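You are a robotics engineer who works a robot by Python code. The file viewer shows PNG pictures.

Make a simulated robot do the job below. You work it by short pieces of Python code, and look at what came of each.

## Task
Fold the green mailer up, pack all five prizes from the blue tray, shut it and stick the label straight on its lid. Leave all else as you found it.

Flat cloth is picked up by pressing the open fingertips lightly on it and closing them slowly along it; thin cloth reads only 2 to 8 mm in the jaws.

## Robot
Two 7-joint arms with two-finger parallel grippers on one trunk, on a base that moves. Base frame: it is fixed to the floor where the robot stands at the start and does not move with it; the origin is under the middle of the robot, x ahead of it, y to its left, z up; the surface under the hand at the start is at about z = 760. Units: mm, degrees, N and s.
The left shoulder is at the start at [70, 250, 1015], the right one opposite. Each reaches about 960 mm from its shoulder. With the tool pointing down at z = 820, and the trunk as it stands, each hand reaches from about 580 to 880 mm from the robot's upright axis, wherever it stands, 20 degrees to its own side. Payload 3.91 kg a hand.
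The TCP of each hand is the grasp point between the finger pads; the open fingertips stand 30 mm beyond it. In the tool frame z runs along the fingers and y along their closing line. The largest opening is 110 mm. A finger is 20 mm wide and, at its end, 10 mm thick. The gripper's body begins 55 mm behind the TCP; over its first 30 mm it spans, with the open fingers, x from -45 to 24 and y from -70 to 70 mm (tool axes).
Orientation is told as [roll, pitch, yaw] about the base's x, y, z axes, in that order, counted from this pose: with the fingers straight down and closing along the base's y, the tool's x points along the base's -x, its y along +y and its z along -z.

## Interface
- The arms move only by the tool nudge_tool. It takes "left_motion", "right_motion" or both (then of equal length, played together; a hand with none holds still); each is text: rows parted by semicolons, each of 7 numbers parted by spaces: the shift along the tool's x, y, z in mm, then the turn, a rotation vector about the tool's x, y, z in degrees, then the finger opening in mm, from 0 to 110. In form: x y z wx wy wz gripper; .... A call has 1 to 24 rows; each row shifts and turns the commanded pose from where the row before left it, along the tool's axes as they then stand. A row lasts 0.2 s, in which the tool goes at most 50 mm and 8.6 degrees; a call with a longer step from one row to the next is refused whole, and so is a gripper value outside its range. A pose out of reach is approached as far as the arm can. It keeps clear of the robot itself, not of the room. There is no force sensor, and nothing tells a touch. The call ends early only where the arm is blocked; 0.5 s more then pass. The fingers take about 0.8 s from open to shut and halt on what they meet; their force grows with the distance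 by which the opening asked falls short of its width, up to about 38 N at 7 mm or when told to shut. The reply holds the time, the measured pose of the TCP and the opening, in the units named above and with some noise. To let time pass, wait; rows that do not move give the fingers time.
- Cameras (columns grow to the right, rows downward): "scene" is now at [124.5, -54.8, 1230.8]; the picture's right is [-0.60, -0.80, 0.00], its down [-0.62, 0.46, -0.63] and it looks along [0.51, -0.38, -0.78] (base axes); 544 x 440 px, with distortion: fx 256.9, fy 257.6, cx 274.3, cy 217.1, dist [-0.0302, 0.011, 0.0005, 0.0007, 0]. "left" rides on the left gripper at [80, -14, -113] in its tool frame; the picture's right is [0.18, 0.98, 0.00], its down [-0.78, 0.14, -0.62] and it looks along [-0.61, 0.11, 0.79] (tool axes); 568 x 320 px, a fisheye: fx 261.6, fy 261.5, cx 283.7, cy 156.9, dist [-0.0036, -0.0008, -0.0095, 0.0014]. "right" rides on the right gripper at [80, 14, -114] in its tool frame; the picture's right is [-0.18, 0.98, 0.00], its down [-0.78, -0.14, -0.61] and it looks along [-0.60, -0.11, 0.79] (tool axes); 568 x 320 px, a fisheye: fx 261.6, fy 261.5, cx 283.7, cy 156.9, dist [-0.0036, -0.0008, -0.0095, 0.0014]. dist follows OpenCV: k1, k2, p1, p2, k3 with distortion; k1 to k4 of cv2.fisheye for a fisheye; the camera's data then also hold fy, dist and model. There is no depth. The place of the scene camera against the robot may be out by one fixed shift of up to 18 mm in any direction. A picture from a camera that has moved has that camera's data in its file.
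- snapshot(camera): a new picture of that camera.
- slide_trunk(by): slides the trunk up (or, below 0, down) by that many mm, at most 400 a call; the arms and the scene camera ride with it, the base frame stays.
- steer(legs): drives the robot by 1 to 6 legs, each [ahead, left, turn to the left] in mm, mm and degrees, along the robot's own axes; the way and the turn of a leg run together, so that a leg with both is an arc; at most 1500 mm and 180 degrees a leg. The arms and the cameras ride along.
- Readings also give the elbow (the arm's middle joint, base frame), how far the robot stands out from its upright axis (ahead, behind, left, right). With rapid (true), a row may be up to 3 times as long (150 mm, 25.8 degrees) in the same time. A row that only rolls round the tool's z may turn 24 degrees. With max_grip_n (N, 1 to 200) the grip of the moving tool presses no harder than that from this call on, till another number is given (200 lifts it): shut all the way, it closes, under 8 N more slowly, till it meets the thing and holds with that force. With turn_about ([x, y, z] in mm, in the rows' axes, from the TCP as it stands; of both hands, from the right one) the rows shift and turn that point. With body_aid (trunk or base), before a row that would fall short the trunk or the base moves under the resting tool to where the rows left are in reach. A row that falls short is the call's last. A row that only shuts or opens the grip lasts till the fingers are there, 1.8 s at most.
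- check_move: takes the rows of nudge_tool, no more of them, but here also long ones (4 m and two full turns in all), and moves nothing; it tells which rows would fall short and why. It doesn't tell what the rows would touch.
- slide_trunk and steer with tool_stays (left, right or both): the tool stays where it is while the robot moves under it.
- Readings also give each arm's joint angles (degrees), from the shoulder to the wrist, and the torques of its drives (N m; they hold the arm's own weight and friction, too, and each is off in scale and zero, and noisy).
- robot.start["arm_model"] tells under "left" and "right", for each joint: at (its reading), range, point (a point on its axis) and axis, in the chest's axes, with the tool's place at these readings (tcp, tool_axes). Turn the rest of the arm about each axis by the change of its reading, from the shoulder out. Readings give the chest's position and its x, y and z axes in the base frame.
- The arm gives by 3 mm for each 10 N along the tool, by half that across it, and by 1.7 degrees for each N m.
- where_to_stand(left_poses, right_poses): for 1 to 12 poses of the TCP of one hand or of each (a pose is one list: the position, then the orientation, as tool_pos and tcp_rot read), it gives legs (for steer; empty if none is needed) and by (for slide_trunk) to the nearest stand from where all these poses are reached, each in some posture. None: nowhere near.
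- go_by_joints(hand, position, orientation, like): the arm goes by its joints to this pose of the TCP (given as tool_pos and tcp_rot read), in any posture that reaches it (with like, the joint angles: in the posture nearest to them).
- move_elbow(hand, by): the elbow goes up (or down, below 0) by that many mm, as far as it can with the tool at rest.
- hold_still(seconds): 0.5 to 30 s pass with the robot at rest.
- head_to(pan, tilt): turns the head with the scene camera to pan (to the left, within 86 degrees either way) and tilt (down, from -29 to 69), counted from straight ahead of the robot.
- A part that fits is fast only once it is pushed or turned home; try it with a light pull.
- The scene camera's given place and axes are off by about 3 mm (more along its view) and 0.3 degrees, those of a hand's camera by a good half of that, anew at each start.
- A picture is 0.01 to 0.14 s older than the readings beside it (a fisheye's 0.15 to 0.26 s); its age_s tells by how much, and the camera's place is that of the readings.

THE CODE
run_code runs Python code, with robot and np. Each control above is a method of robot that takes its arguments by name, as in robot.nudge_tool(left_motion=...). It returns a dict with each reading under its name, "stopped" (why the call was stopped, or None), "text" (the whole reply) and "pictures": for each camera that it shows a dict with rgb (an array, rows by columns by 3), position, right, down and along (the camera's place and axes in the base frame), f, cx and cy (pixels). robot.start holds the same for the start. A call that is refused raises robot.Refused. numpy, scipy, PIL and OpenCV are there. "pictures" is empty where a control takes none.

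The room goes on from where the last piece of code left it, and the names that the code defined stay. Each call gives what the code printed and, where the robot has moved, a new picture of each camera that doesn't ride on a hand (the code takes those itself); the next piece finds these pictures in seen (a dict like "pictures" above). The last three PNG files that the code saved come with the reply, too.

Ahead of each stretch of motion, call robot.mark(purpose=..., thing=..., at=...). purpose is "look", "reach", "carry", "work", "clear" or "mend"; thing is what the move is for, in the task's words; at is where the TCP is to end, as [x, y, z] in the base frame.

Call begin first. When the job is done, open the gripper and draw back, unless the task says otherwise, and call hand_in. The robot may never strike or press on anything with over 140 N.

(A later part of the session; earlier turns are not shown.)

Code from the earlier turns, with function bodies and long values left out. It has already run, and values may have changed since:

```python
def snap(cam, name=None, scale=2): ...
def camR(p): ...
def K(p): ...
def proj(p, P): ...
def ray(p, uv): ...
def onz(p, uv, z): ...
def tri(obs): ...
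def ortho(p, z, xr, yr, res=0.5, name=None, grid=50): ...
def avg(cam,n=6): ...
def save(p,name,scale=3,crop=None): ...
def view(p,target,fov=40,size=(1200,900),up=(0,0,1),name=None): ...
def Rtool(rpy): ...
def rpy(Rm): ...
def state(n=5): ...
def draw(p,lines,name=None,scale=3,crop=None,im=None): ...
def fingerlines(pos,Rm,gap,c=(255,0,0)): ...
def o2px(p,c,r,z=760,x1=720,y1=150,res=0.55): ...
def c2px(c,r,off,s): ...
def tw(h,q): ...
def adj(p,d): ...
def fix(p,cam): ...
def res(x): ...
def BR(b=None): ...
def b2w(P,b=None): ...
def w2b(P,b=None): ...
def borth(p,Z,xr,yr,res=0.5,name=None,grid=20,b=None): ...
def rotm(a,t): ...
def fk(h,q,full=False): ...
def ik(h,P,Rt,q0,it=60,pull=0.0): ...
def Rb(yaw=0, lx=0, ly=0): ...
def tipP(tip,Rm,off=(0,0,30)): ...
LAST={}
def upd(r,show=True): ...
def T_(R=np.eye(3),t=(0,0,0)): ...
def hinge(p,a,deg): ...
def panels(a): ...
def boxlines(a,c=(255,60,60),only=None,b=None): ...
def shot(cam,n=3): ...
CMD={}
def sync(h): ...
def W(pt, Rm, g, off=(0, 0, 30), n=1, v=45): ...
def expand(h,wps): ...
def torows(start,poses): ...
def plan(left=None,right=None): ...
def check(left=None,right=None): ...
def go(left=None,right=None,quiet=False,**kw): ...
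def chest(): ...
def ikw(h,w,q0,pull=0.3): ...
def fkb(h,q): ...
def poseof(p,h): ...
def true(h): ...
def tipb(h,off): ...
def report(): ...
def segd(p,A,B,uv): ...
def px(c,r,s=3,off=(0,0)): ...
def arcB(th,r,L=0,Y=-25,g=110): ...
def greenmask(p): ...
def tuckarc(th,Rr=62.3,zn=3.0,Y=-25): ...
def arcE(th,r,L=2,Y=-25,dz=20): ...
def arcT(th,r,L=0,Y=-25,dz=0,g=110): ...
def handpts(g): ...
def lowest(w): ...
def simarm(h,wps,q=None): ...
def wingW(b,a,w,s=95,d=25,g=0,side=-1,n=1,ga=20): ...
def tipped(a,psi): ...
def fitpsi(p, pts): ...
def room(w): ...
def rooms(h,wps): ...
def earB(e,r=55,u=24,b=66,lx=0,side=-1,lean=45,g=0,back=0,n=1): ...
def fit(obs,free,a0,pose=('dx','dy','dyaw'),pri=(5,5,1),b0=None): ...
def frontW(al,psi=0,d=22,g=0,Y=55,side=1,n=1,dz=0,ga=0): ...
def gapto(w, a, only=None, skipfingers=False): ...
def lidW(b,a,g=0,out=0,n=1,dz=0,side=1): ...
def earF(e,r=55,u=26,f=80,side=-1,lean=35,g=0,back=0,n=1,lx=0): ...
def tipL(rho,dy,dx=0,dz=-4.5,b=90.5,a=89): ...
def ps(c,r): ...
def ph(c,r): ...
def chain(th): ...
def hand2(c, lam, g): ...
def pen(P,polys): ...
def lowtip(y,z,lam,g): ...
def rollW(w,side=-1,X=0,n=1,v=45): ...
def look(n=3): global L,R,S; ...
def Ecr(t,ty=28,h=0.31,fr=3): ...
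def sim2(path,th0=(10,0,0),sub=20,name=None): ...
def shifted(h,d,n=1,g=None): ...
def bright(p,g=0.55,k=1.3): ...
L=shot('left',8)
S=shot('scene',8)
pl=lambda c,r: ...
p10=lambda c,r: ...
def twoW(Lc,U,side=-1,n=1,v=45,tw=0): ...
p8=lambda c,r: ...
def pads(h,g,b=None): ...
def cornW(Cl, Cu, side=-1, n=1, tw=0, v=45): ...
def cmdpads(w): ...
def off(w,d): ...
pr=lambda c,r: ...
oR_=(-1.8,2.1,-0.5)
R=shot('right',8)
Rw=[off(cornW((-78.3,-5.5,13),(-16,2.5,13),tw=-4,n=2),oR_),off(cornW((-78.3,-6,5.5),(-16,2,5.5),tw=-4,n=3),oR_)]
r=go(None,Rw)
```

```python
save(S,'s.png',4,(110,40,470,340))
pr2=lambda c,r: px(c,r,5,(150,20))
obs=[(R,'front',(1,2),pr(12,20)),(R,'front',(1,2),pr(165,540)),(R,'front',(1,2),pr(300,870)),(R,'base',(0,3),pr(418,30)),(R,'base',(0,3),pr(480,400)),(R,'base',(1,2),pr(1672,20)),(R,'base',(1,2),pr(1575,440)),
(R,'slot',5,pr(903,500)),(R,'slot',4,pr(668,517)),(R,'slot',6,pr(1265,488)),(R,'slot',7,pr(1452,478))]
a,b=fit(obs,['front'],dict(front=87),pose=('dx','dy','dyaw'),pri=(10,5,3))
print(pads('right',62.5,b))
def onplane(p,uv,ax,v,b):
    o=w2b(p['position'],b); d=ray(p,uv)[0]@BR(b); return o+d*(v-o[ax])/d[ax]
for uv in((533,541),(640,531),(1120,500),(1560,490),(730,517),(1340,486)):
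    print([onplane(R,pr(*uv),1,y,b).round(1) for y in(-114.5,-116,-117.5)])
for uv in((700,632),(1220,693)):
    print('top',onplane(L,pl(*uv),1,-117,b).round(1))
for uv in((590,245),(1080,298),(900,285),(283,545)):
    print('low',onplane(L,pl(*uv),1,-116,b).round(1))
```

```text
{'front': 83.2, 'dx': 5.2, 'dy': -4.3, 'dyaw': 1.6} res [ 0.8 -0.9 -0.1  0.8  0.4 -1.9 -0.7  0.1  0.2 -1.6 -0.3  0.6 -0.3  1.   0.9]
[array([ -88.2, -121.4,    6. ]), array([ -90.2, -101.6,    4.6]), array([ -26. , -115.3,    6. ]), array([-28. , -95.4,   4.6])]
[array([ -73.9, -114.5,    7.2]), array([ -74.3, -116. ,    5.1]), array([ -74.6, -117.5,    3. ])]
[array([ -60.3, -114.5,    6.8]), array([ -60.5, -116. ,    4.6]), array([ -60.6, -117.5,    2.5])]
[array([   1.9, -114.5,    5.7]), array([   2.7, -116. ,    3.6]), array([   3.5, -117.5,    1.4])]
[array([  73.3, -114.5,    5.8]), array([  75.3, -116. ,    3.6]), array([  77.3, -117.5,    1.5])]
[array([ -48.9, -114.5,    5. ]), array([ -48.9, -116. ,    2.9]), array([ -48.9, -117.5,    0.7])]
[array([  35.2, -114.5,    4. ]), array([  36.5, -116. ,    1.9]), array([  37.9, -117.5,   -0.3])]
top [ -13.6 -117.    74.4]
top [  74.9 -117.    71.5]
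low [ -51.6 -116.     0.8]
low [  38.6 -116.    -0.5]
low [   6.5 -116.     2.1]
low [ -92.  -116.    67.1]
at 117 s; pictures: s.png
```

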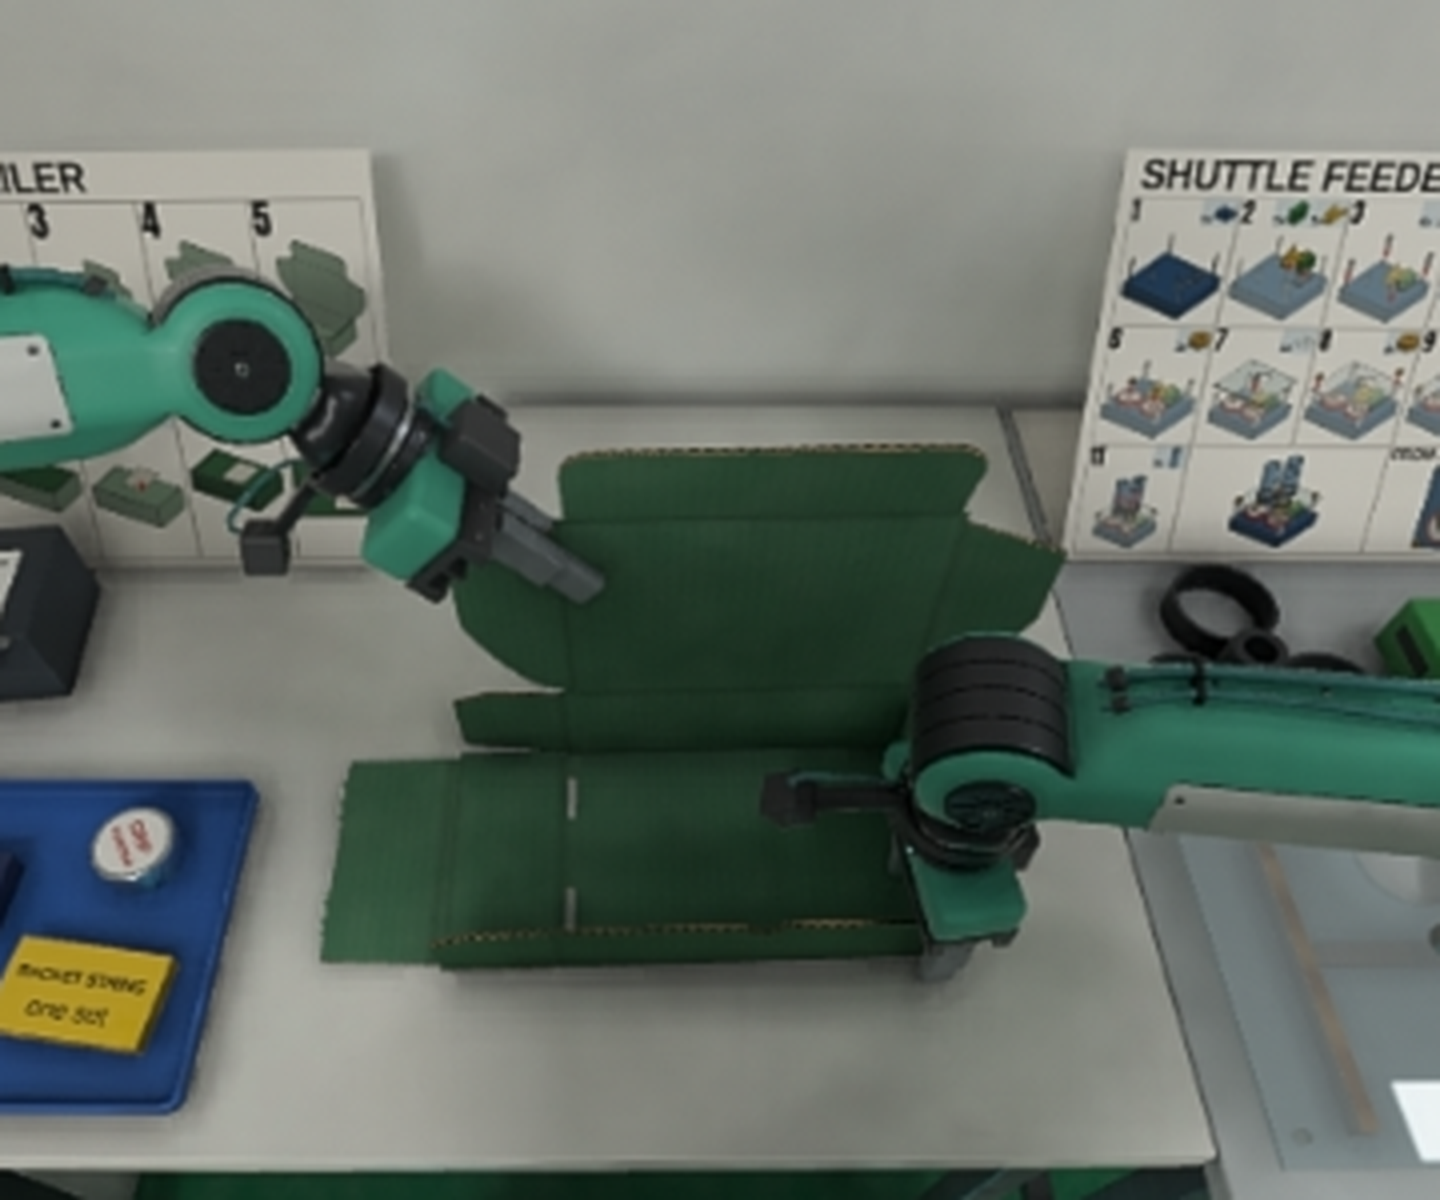

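```python
BOX=b
def cornW(Cl,Cu,side=-1,n=1,tw=0,v=45,sx=1):
    # the points are the pads' corners on the side away from the hand camera (sx=1)
    w=twoW(Cl,Cu,side,n,v,tw); w['P']=w['P']+10*sx*w['R'][:,0]; return w
print(cmdpads(CMD['right']))
oR_=(-0.4,1.3,-1.0)
Rw=[off(cornW((-80.5,1.5,5.5),(-26,7.7,5.5),tw=-4,n=2),oR_),off(cornW((-80.5,1.5,3),(-26,7.7,3),tw=-4,n=2),oR_)]
print(cmdpads(Rw[-1]))
robot.mark(purpose='work',thing='front wall and right inner wall of the green mailer',at=Rw[-1]['P'].round().tolist())
r=go(None,Rw); look(6); print(pads('right',LAST['right_finger_gap']))
save(bright(L),'l.png',9,(140,10,300,110)); save(bright(R),'s.png',12,(235,90,345,140)); save(bright(R),'r.png',5,(150,20,500,220))
```

```text
[array([ -88.7, -120.1,    5. ]), array([ -90.7, -100.3,    3.6]), array([ -26.2, -113.9,    5. ]), array([-28.2, -94. ,   3.6])]
[array([ -80.9, -120.2,    2. ]), array([ -83.2, -100.4,    0.6]), array([ -26.4, -114. ,    2. ]), array([-28.7, -94.2,   0.6])]
t 117.9 rows 4
 left: tip [ 79.   96.4 177.4] err [-0.   1.   2.2] [-0.2 -0.4  1.2] rd [2.  1.1 2.8] gap 2.8 q [ 87.  44. -98. 111. 108. -40. -33.] tau [16.8 -1.2  6.1  3.5 -0.  -0.7 -0.4] elb [-68. 588. 388.]
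 right: tip [ -56.8 -109.1    2.5] err [-2.1 -1.9  1.2] [-0.  -0.2 -0.1] rd [0.1 0.6 0.2] gap 54.8 q [ 60.  47. -90. 126.  59. -88. 163.] tau [15.3  4.5  7.   2.7 -0.4 -0.2 -0. ] elb [-147. -452.  261.]
[array([ -82.9, -122. ,    3.1]), array([ -85.1, -102.2,    1.7]), array([ -28.4, -115.9,    3.2]), array([-30.6, -96.1,   1.8])]
at 118 s; pictures: scene, l.png, s.png, r.png
```

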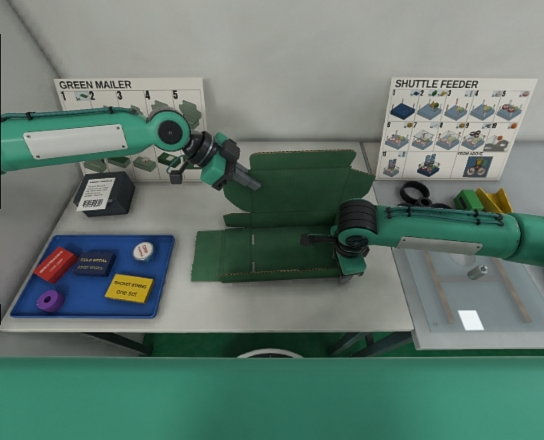

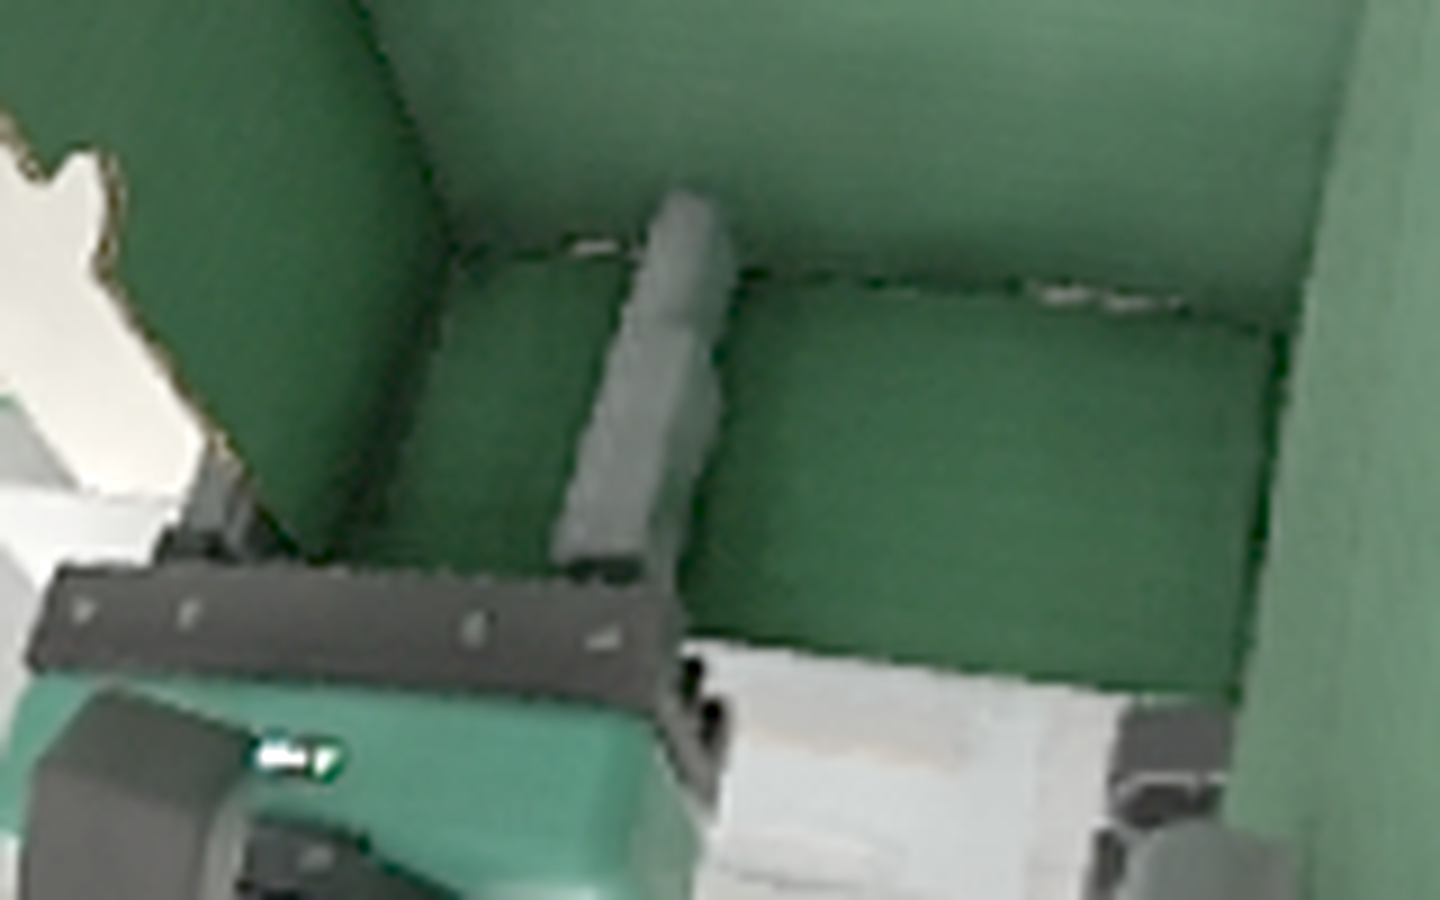

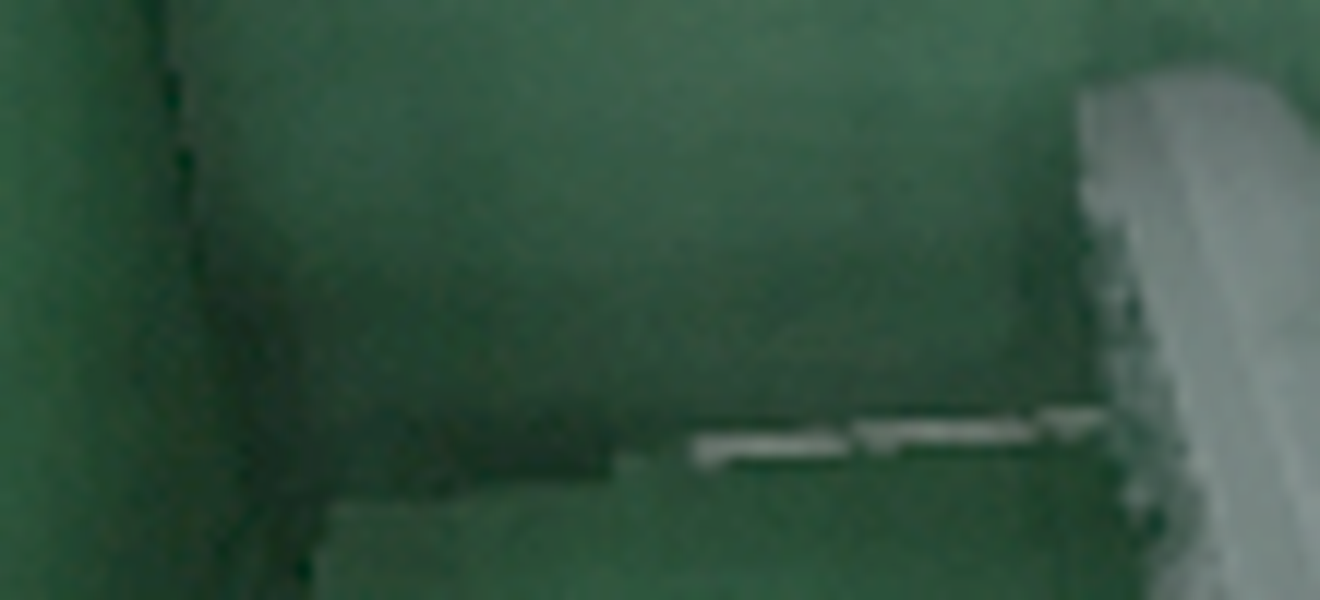

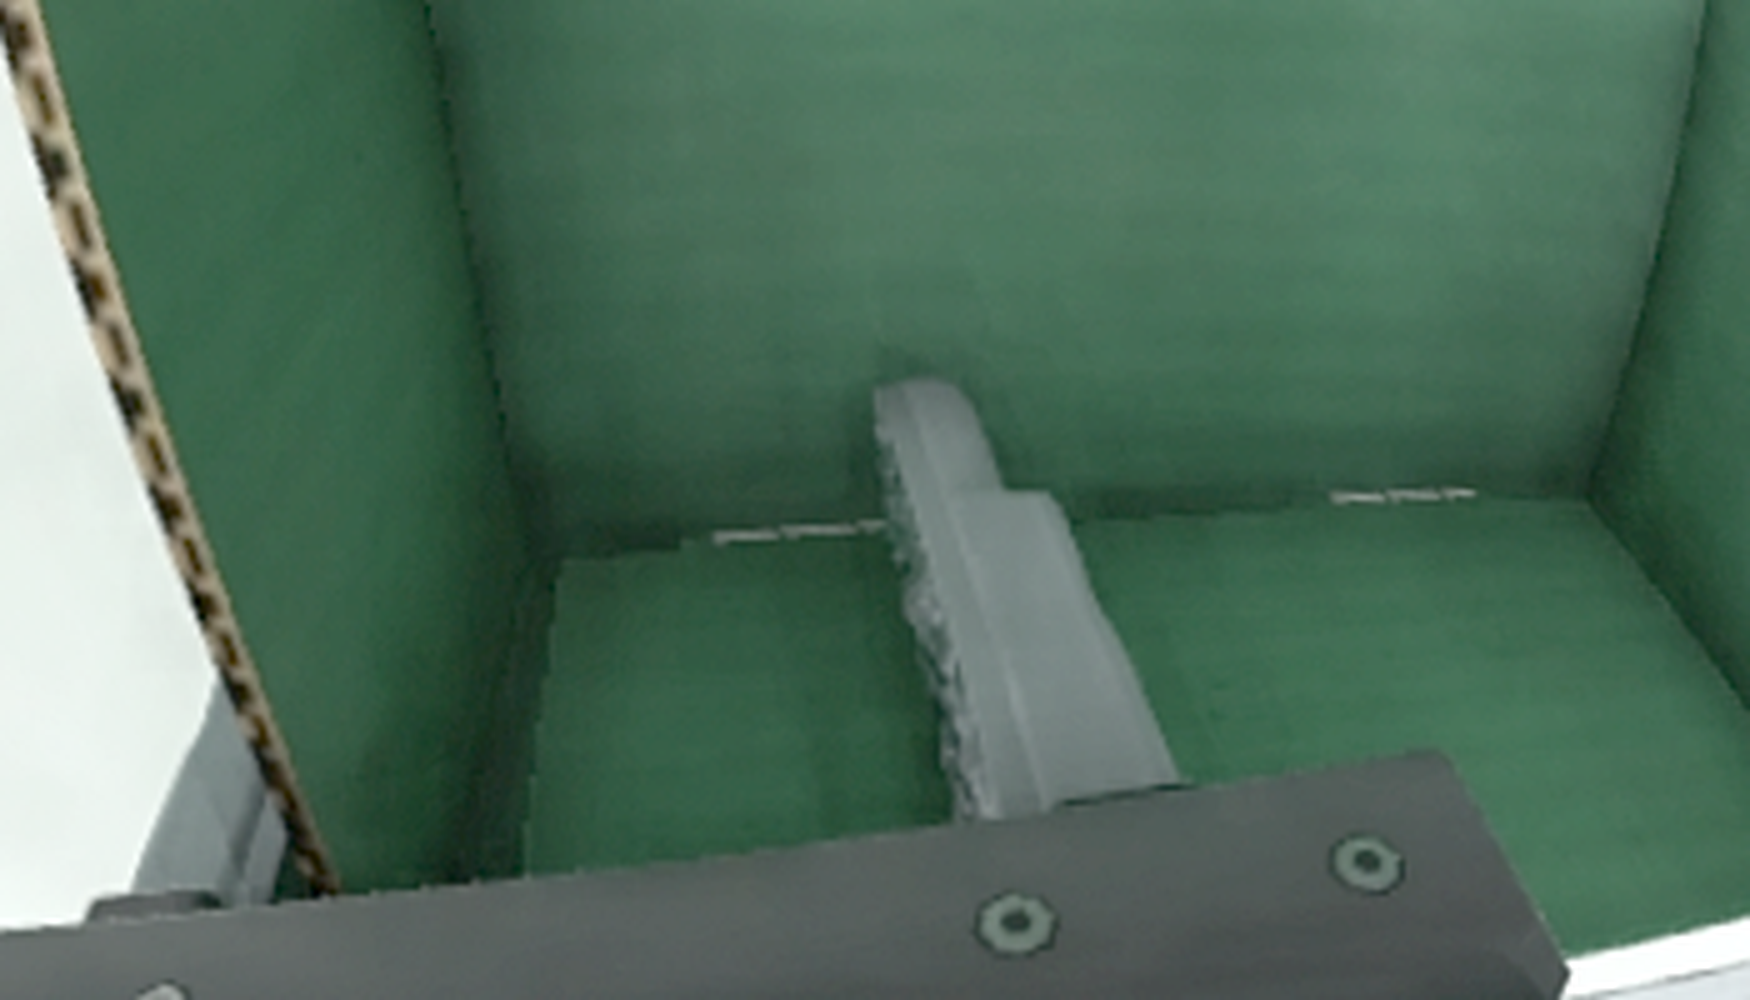

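```python
obs=[(R,'front',(1,2),pr(22,20)),(R,'front',(1,2),pr(178,540)),(R,'front',(1,2),pr(312,870)),(R,'base',(0,3),pr(432,30)),(R,'base',(0,3),pr(502,400)),(R,'base',(1,2),pr(1700,20)),(R,'base',(1,2),pr(1603,440)),
(R,'slot',4,pr(684,543)),(R,'slot',7,pr(1492,493))]
a,b=fit(obs,['front'],dict(front=87),pose=('dx','dy','dyaw'),pri=(10,5,3))
print(pads('right',54.8,b))
for uv in((561,561),(678,548),(1120,516),(1588,502),(745,537),(1400,494)):
    print([onplane(R,pr(*uv),1,y,b).round(1) for y in(-114.5,-116,-117.5)])
for uv in((700,638),(1235,695)):
    print('top',onplane(L,pl(*uv),1,-117,b).round(1))
print('inner wall edge',[onplane(R,pr(527,870),1,y,b).round(1) for y in(-113,-115,-117)])
save(S,'s.png',4,(110,40,470,340)); save(R,'r.png',2.5); save(L,'l.png',2.5)
```

```text
{'front': 82.8, 'dx': 1.9, 'dy': -1.1, 'dyaw': 1.5} res [ 1.2 -0.9 -0.7 -0.1  0.6 -1.2 -0.4  0.8 -0.9 -2.   0.2]
[array([ -87.9, -118.7,    3.1]), array([-89.6, -98.8,   1.7]), array([ -33.3, -114. ,    3.2]), array([-35. , -94.1,   1.8])]
[array([ -73.9, -114.5,    6.1]), array([ -74.3, -116. ,    4. ]), array([ -74.6, -117.5,    2. ])]
[array([ -59.1, -114.5,    5.4]), array([ -59.2, -116. ,    3.3]), array([ -59.4, -117.5,    1.2])]
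[array([  -2. , -114.5,    4.9]), array([  -1.2, -116. ,    2.9]), array([  -0.4, -117.5,    0.8])]
[array([  73.8, -114.5,    6.2]), array([  75.8, -116. ,    4.1]), array([  77.8, -117.5,    2. ])]
[array([ -50.7, -114.5,    4.2]), array([ -50.6, -116. ,    2.1]), array([ -50.6, -117.5,   -0. ])]
[array([  41.2, -114.5,    2.8]), array([  42.7, -116. ,    0.7]), array([  44.2, -117.5,   -1.4])]
top [ -15.1 -117.    75.4]
top [  75.9 -117.    72.3]
inner wall edge [array([ -74.3, -113. ,   57.7]), array([ -74.8, -115. ,   56. ]), array([ -75.3, -117. ,   54.3])]
at 118 s; pictures: s.png, r.png, l.png
```

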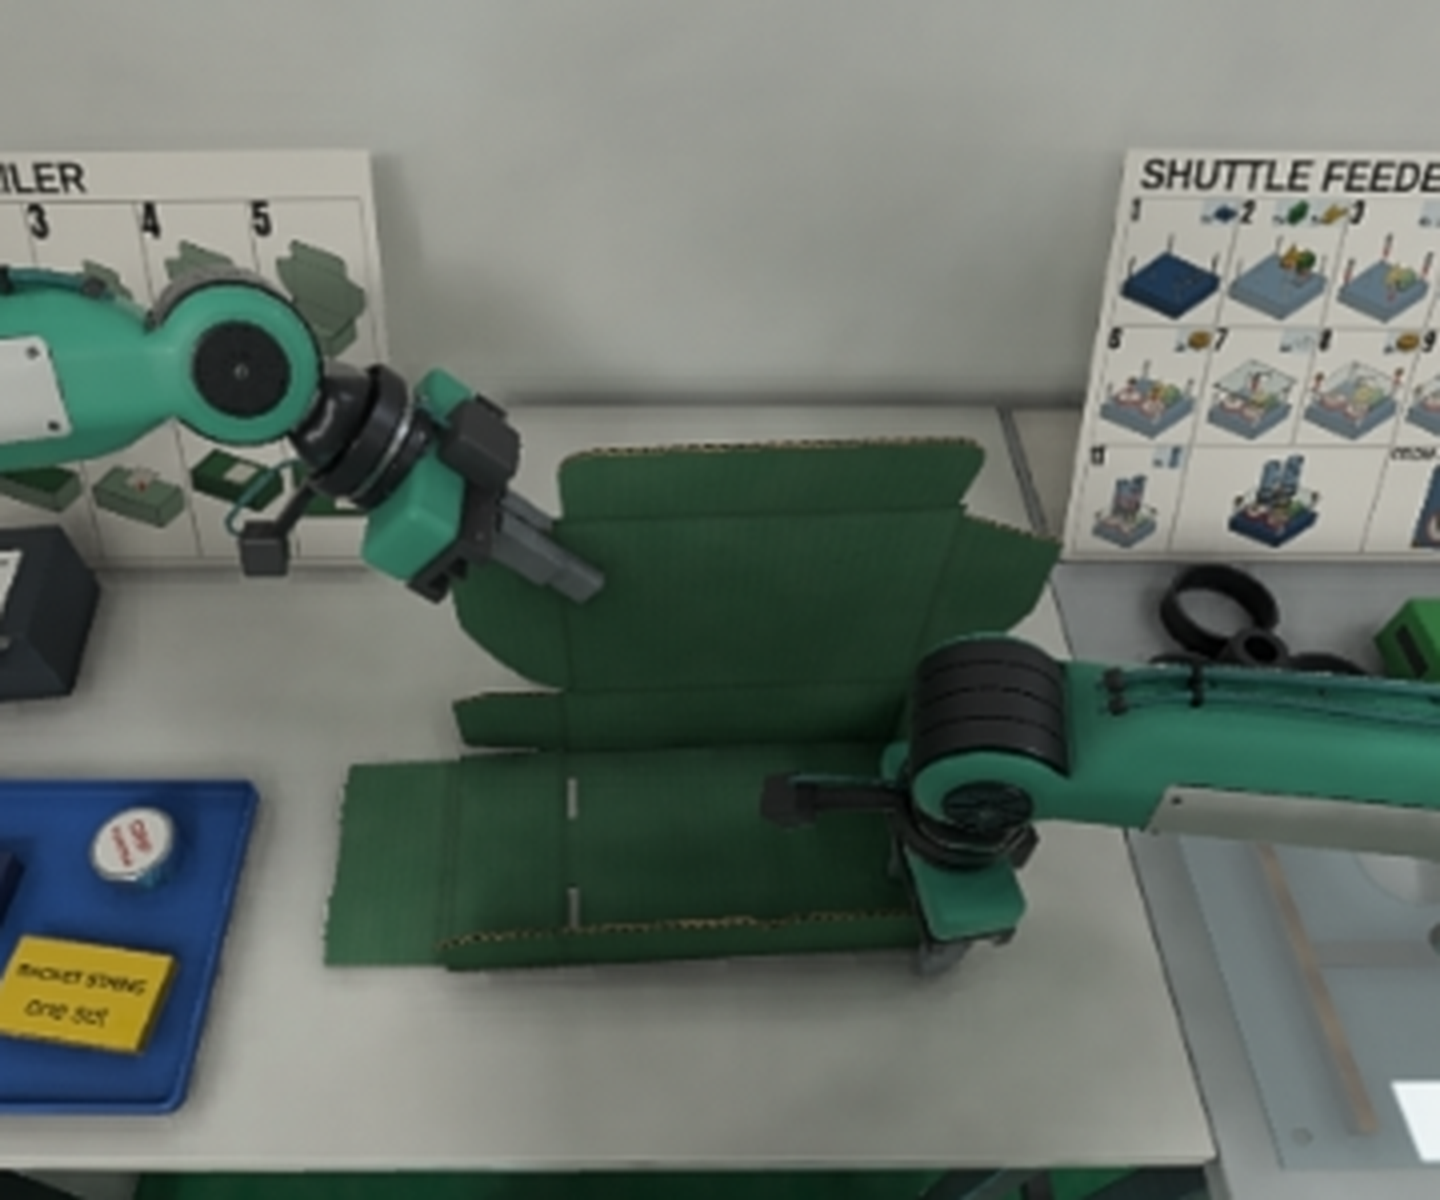

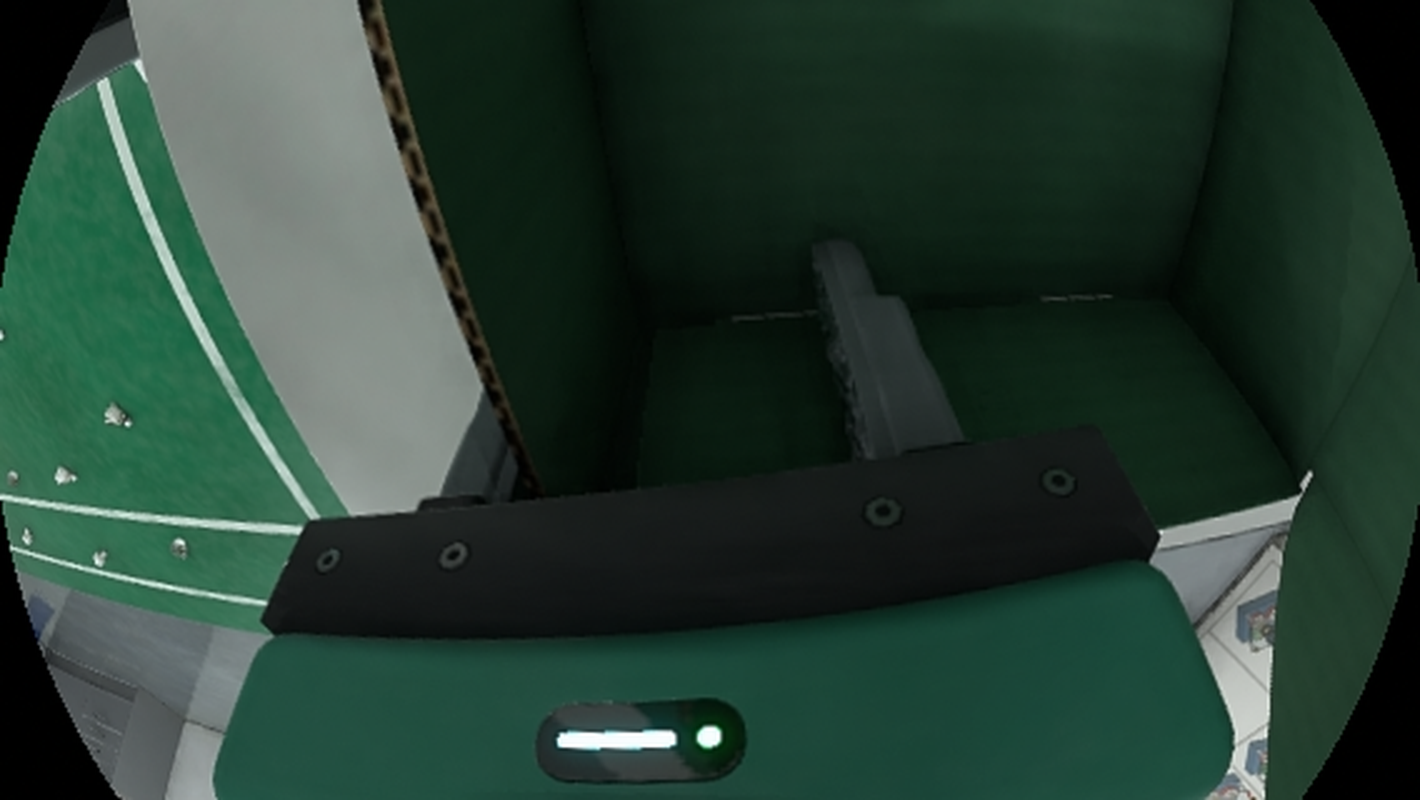

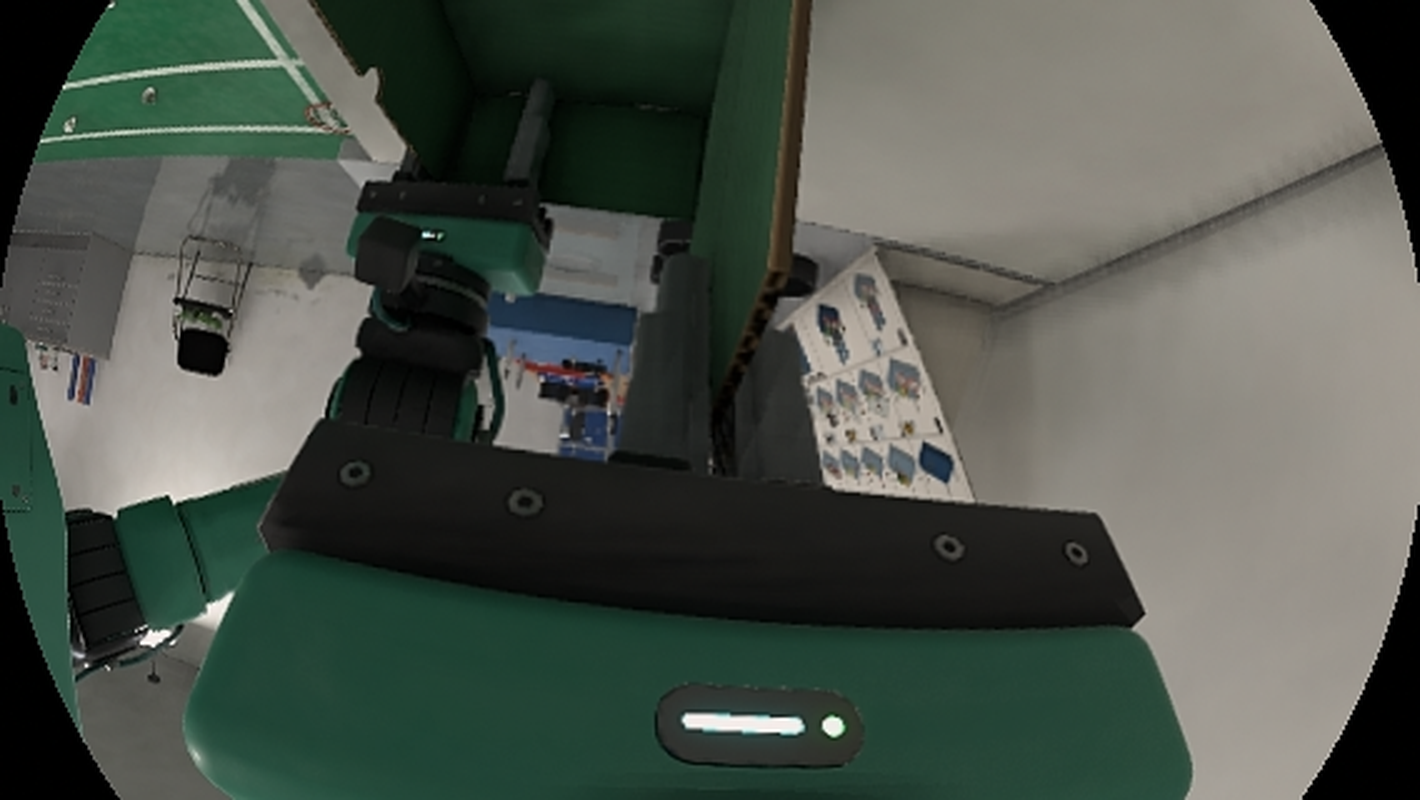

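```python
BOX=b
def swingW(X,y,z,psi,g,lean,side=-1,n=1):
    # inner finger's corner away from the camera at (X,y',z); top of the hand leans inwards
    return W([X,side*(123-y),z],Rb(psi,0,-side*lean),g,(-10,-side*g/2,30),n=n)
print(cmdpads(CMD['right']))
Rw=[swingW(-31,9.5,4,-83,71,4,n=1),swingW(-29,9.5,7,-60,76,4,n=3),swingW(-27,9.5,9,-40,50,4,n=3),swingW(-25,9.5,11,-17,25,5,n=3),swingW(-24,9.5,12,-1.5,19,6,n=3)]
for w in Rw: print(cmdpads(w))
check(None,Rw)
A0=dict(front=83,back=89,lid=0,tuck=18,wR=4,oR=90,sR=70,iR=110,eFR=90,eBR=90)
for p,o in zip(expand('right',Rw),simarm('right',Rw)): print(o[1],round(p['g']),gapto(p,A0,only=['lid','tuck','wR','front','oR']))
```

```text
[array([ -85.9, -116.9,    2. ]), array([-87.6, -97.1,   0.6]), array([ -31.2, -112.1,    2. ]), array([-33. , -92.3,   0.6])]
[array([-101.5, -122.1,    4.6]), array([-103.9, -102.3,    3.2]), array([ -31. , -113.5,    4. ]), array([-33.4, -93.7,   2.6])]
[array([ -94.8, -151.4,    9.7]), array([-104.8, -134.1,    8.4]), array([ -29. , -113.5,    7. ]), array([-39. , -96.2,   5.8])]
[array([ -59.1, -151.7,   11.7]), array([ -74.5, -138.9,   10.8]), array([ -27. , -113.5,    9. ]), array([ -42.3, -100.7,    8.1])]
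[array([ -32.3, -137.3,   13.1]), array([ -51.4, -131.5,   12.6]), array([ -25. , -113.5,   11. ]), array([ -44.1, -107.7,   10.5])]
[array([ -24.5, -132.4,   14. ]), array([ -44.5, -131.9,   13.9]), array([ -24. , -113.5,   12. ]), array([ -44. , -113. ,   11.9])]
13 rows: every row is in reach
[ 55.  47. -83. 127.  59. -92. 159.] 71 {'front': 14, 'oR': 9}
[ 56.  48. -85. 127.  59. -91. 151.] 73 {'front': 15, 'oR': 9}
[ 59.  49. -88. 127.  60. -89. 144.] 74 {'front': 17, 'oR': 9}
[ 61.  50. -90. 127.  61. -88. 136.] 76 {'front': 21, 'oR': 9}
[ 63.  50. -91. 127.  62. -87. 129.] 67 {'front': 15, 'oR': 10}
[ 64.  50. -93. 126.  63. -86. 122.] 59 {'front': 15, 'oR': 10}
[ 66.  50. -93. 125.  63. -85. 115.] 50 {'front': 19, 'oR': 10}
[ 67.  49. -94. 124.  64. -85. 108.] 42 {'front': 22, 'oR': 10}
[ 68.  49. -95. 124.  64. -85. 100.] 33 {'front': 26, 'oR': 7}
[ 69.  48. -96. 123.  65. -85.  92.] 25 {'front': 31, 'oR': 4}
[ 70.  48. -97. 123.  65. -85.  88.] 23 {'front': 33, 'oR': 4}
[ 70.  47. -97. 123.  65. -85.  83.] 21 {'front': 36, 'oR': 3}
[ 71.  47. -98. 122.  65. -85.  78.] 19 {'front': 36, 'oR': 3}
at 118 s; pictures: scene
```

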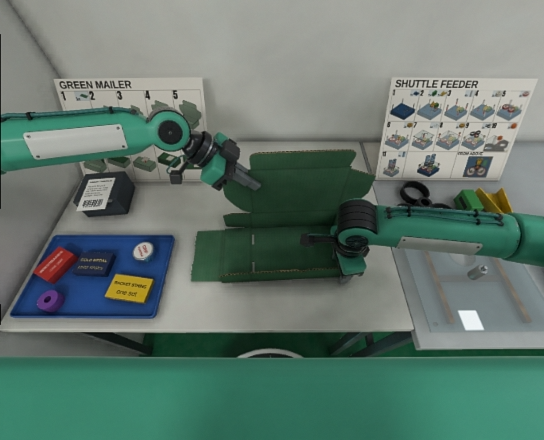

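```python
Rw=[swingW(-31,11,4,-83,71,4,n=1),swingW(-29,11,7,-60,76,4,n=3),swingW(-27,11,9,-40,50,4,n=3),swingW(-25,11,11,-17,25,5,n=3),swingW(-24,11,12,-1.5,19,6,n=3)]
robot.mark(purpose='work',thing='right double wall of the green mailer',at=Rw[-1]['P'].round().tolist())
r=go(None,Rw); look(6); print(pads('right',LAST['right_finger_gap']))
save(bright(L),'l.png',9,(140,10,300,110)); save(S,'s.png',4,(110,40,470,340)); save(bright(R),'r.png',5,(150,0,450,220))
```

```text
t 121.1 rows 13
 left: tip [ 78.3  94.2 177.6] err [-0.9 -0.   2. ] [-1.1 -0.1  0.7] rd [1.4 0.3 2.8] gap 2.2 q [ 87.  44. -98. 111. 109. -40. -35.] tau [17.2  0.4  7.2  1.8  0.  -1.1 -0.2] elb [-59. 590. 386.]
 right: tip [ -32.1 -121.8   13.9] err [ 2.1 -0.8  1. ] [0.2 0.  0.2] rd [ 1.5  0.  -0.4] gap 18.3 q [ 72.  47. -99. 123.  66. -84.  78.] tau [16.6  3.5  7.8  3.  -0.1 -0.5 -0. ] elb [-138. -447.  312.]
[array([ -22.3, -131.2,   14.9]), array([ -42.3, -130.7,   14.8]), array([ -21.9, -113. ,   13. ]), array([ -41.9, -112.5,   13. ])]
at 121 s; pictures: scene, l.png, s.png, r.png
```

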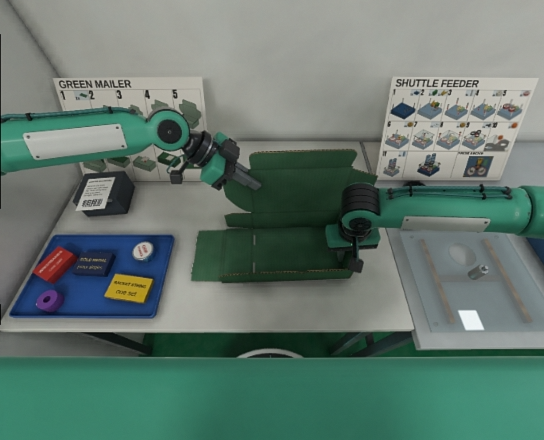

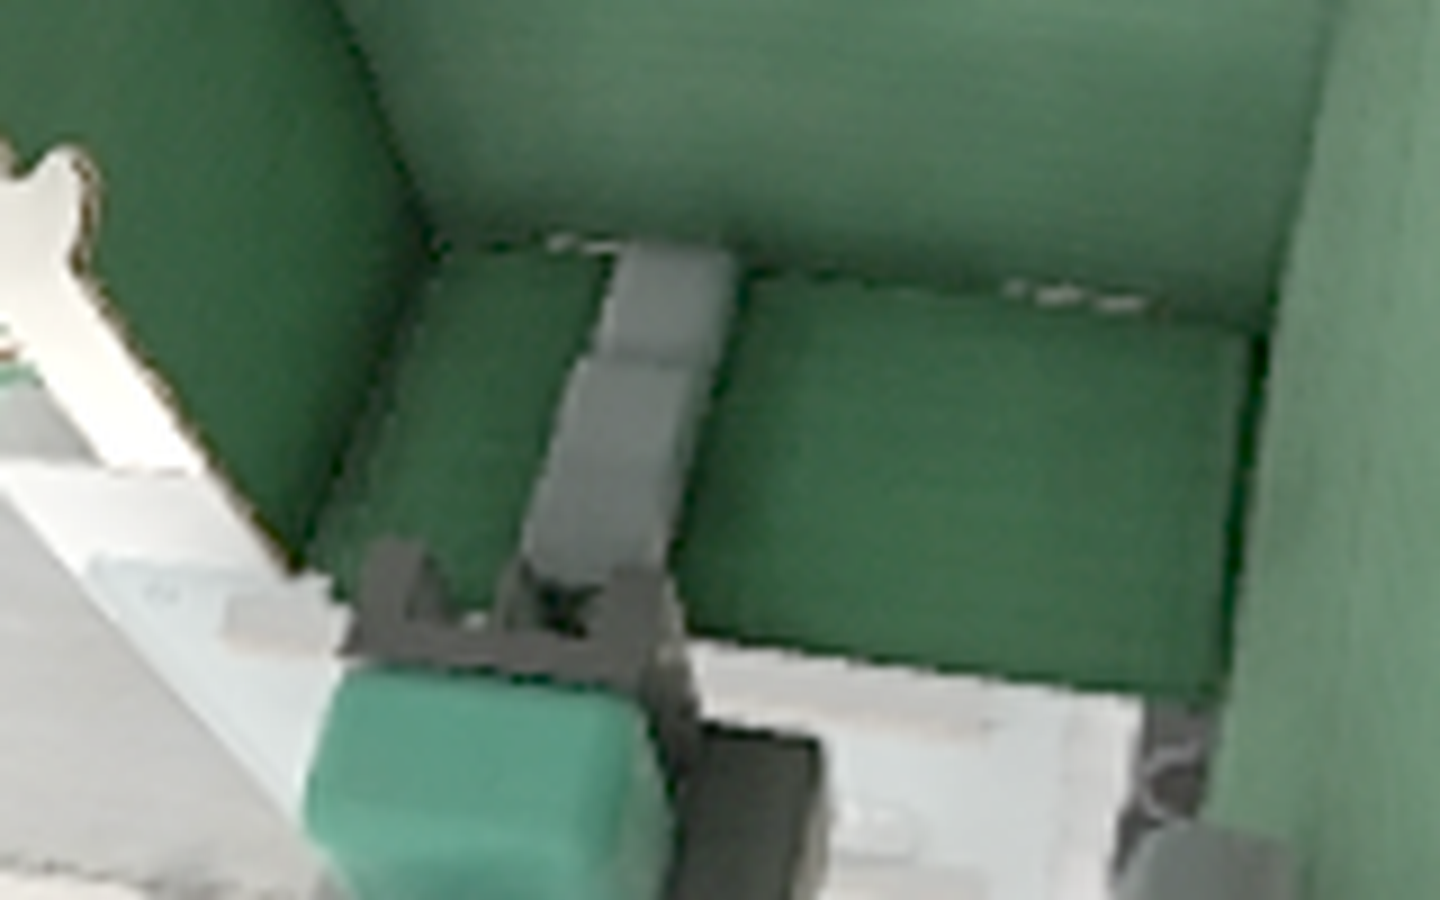

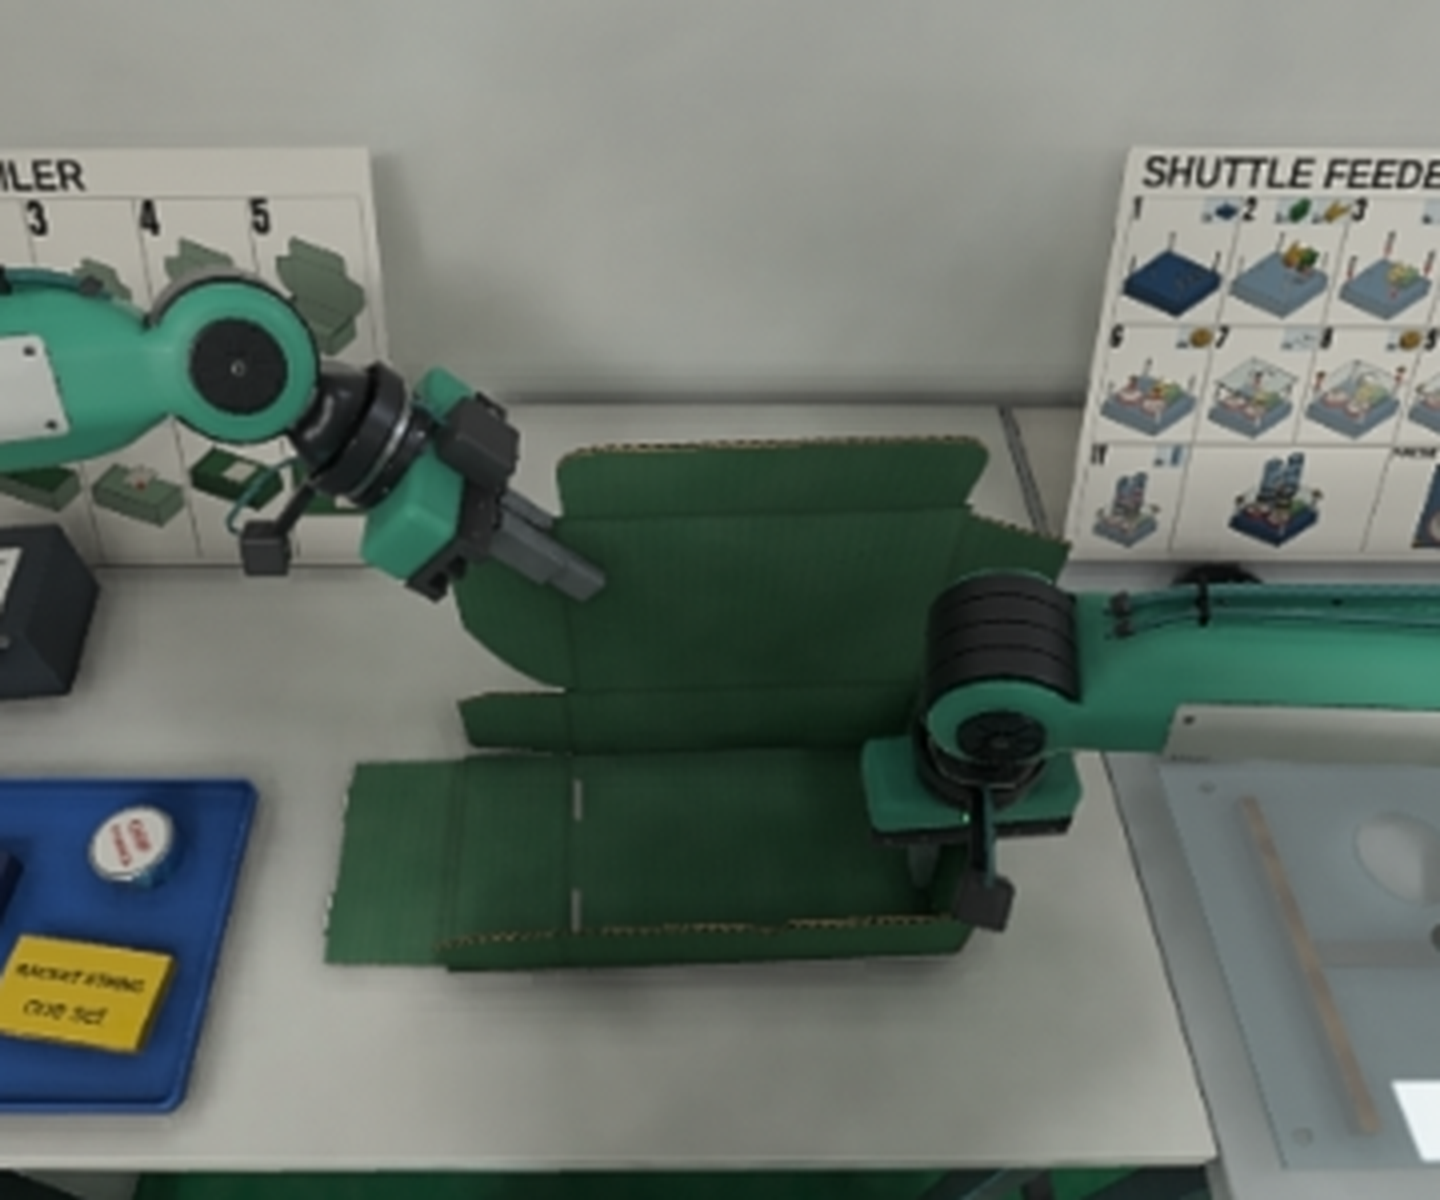

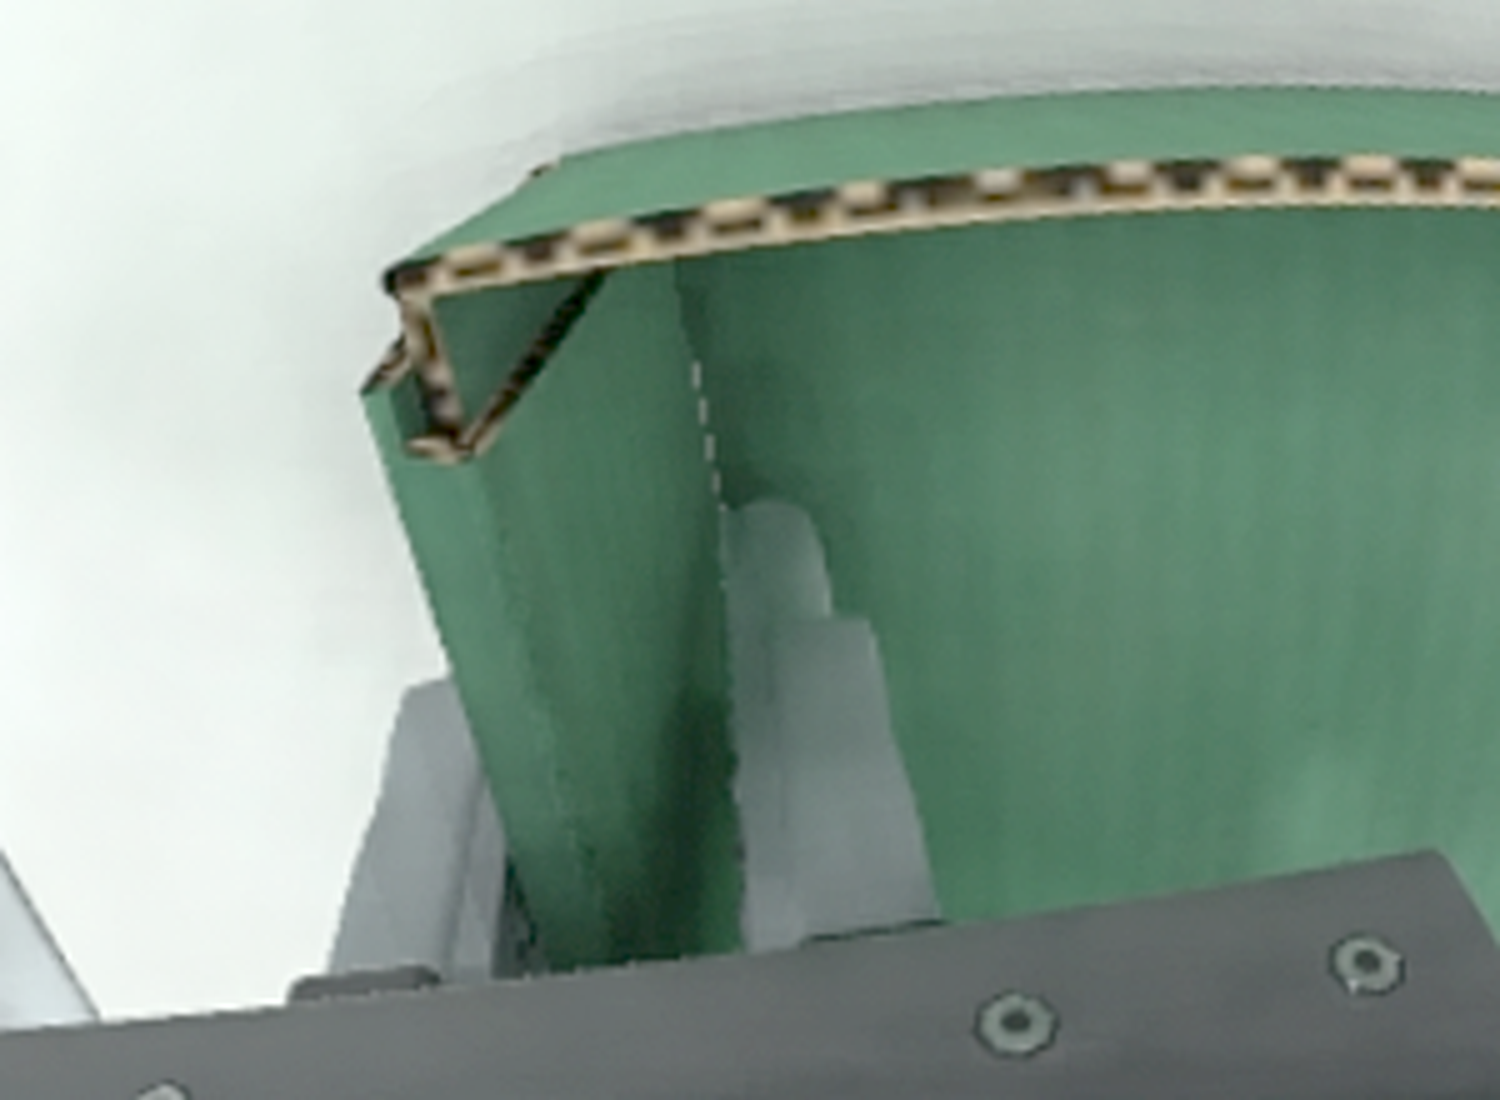

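```python
R=shot('right',8)
pq=lambda c,r: px(c,r,5,(150,0))
save(bright(R),'r.png',14,(205,20,300,105))
obs=[(R,'front',(1,2),pq(700,220)),(R,'front',(1,2),pq(1400,178)),(R,'front',1,pq(405,283)),(R,'base',(0,3),pq(700,130)),(R,'base',(0,3),pq(1400,89)),(R,'base',0,pq(548,166)),
(S,'slot',3,ps(577,780)),(S,'slot',2,ps(577,821)),(S,'slot',1,ps(576,890)),(S,'iL',2,ps(356,764)),(S,'iL',3,ps(326,963)),(S,'base',0,ps(960,952)),(S,'base',(1,2),ps(830,746))]
a,b=fit(obs,['front'],dict(front=83),pose=('dx','dy','dyaw','dz','roll'),pri=(10,5,3,5,2))
print(pads('right',18.3,b))
for n,uv,X in(('outer top',(365,392),-80),('strip a',(408,445),-76),('strip b',(468,453),-76),('inner',(540,355),-75),('inner',(603,272),-74.5),('ear',(450,415),-76)):
    print(n,onplane(R,pq(*uv),0,X,b).round(1))
```

```text
{'front': 85.0, 'dx': -2.9, 'dy': -2.4, 'dyaw': -1.1, 'dz': 0.3, 'roll': -1.7} res [-1.1  0.3 -0.8 -0.7 -0.8 -0.2  1.  -1.4  0.1 -0.3 -0.  -0.5 -0.  -0.4  0.7  1.3  0.7  0.7 -1.3 -0.4 -0.5]
[array([ -16.9, -129.1,   14.5]), array([ -36.9, -129. ,   14.5]), array([ -16.8, -110.9,   12.7]), array([ -36.8, -110.8,   12.6])]
outer top [ -80.  -120.1   80.6]
strip a [ -76.  -118.3   80.6]
strip b [ -76.  -113.6   83.5]
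inner [ -75.  -113.2   64.2]
inner [ -74.5 -112.1   41.8]
ear [ -76.  -116.6   76.5]
at 121 s; pictures: r.png
```

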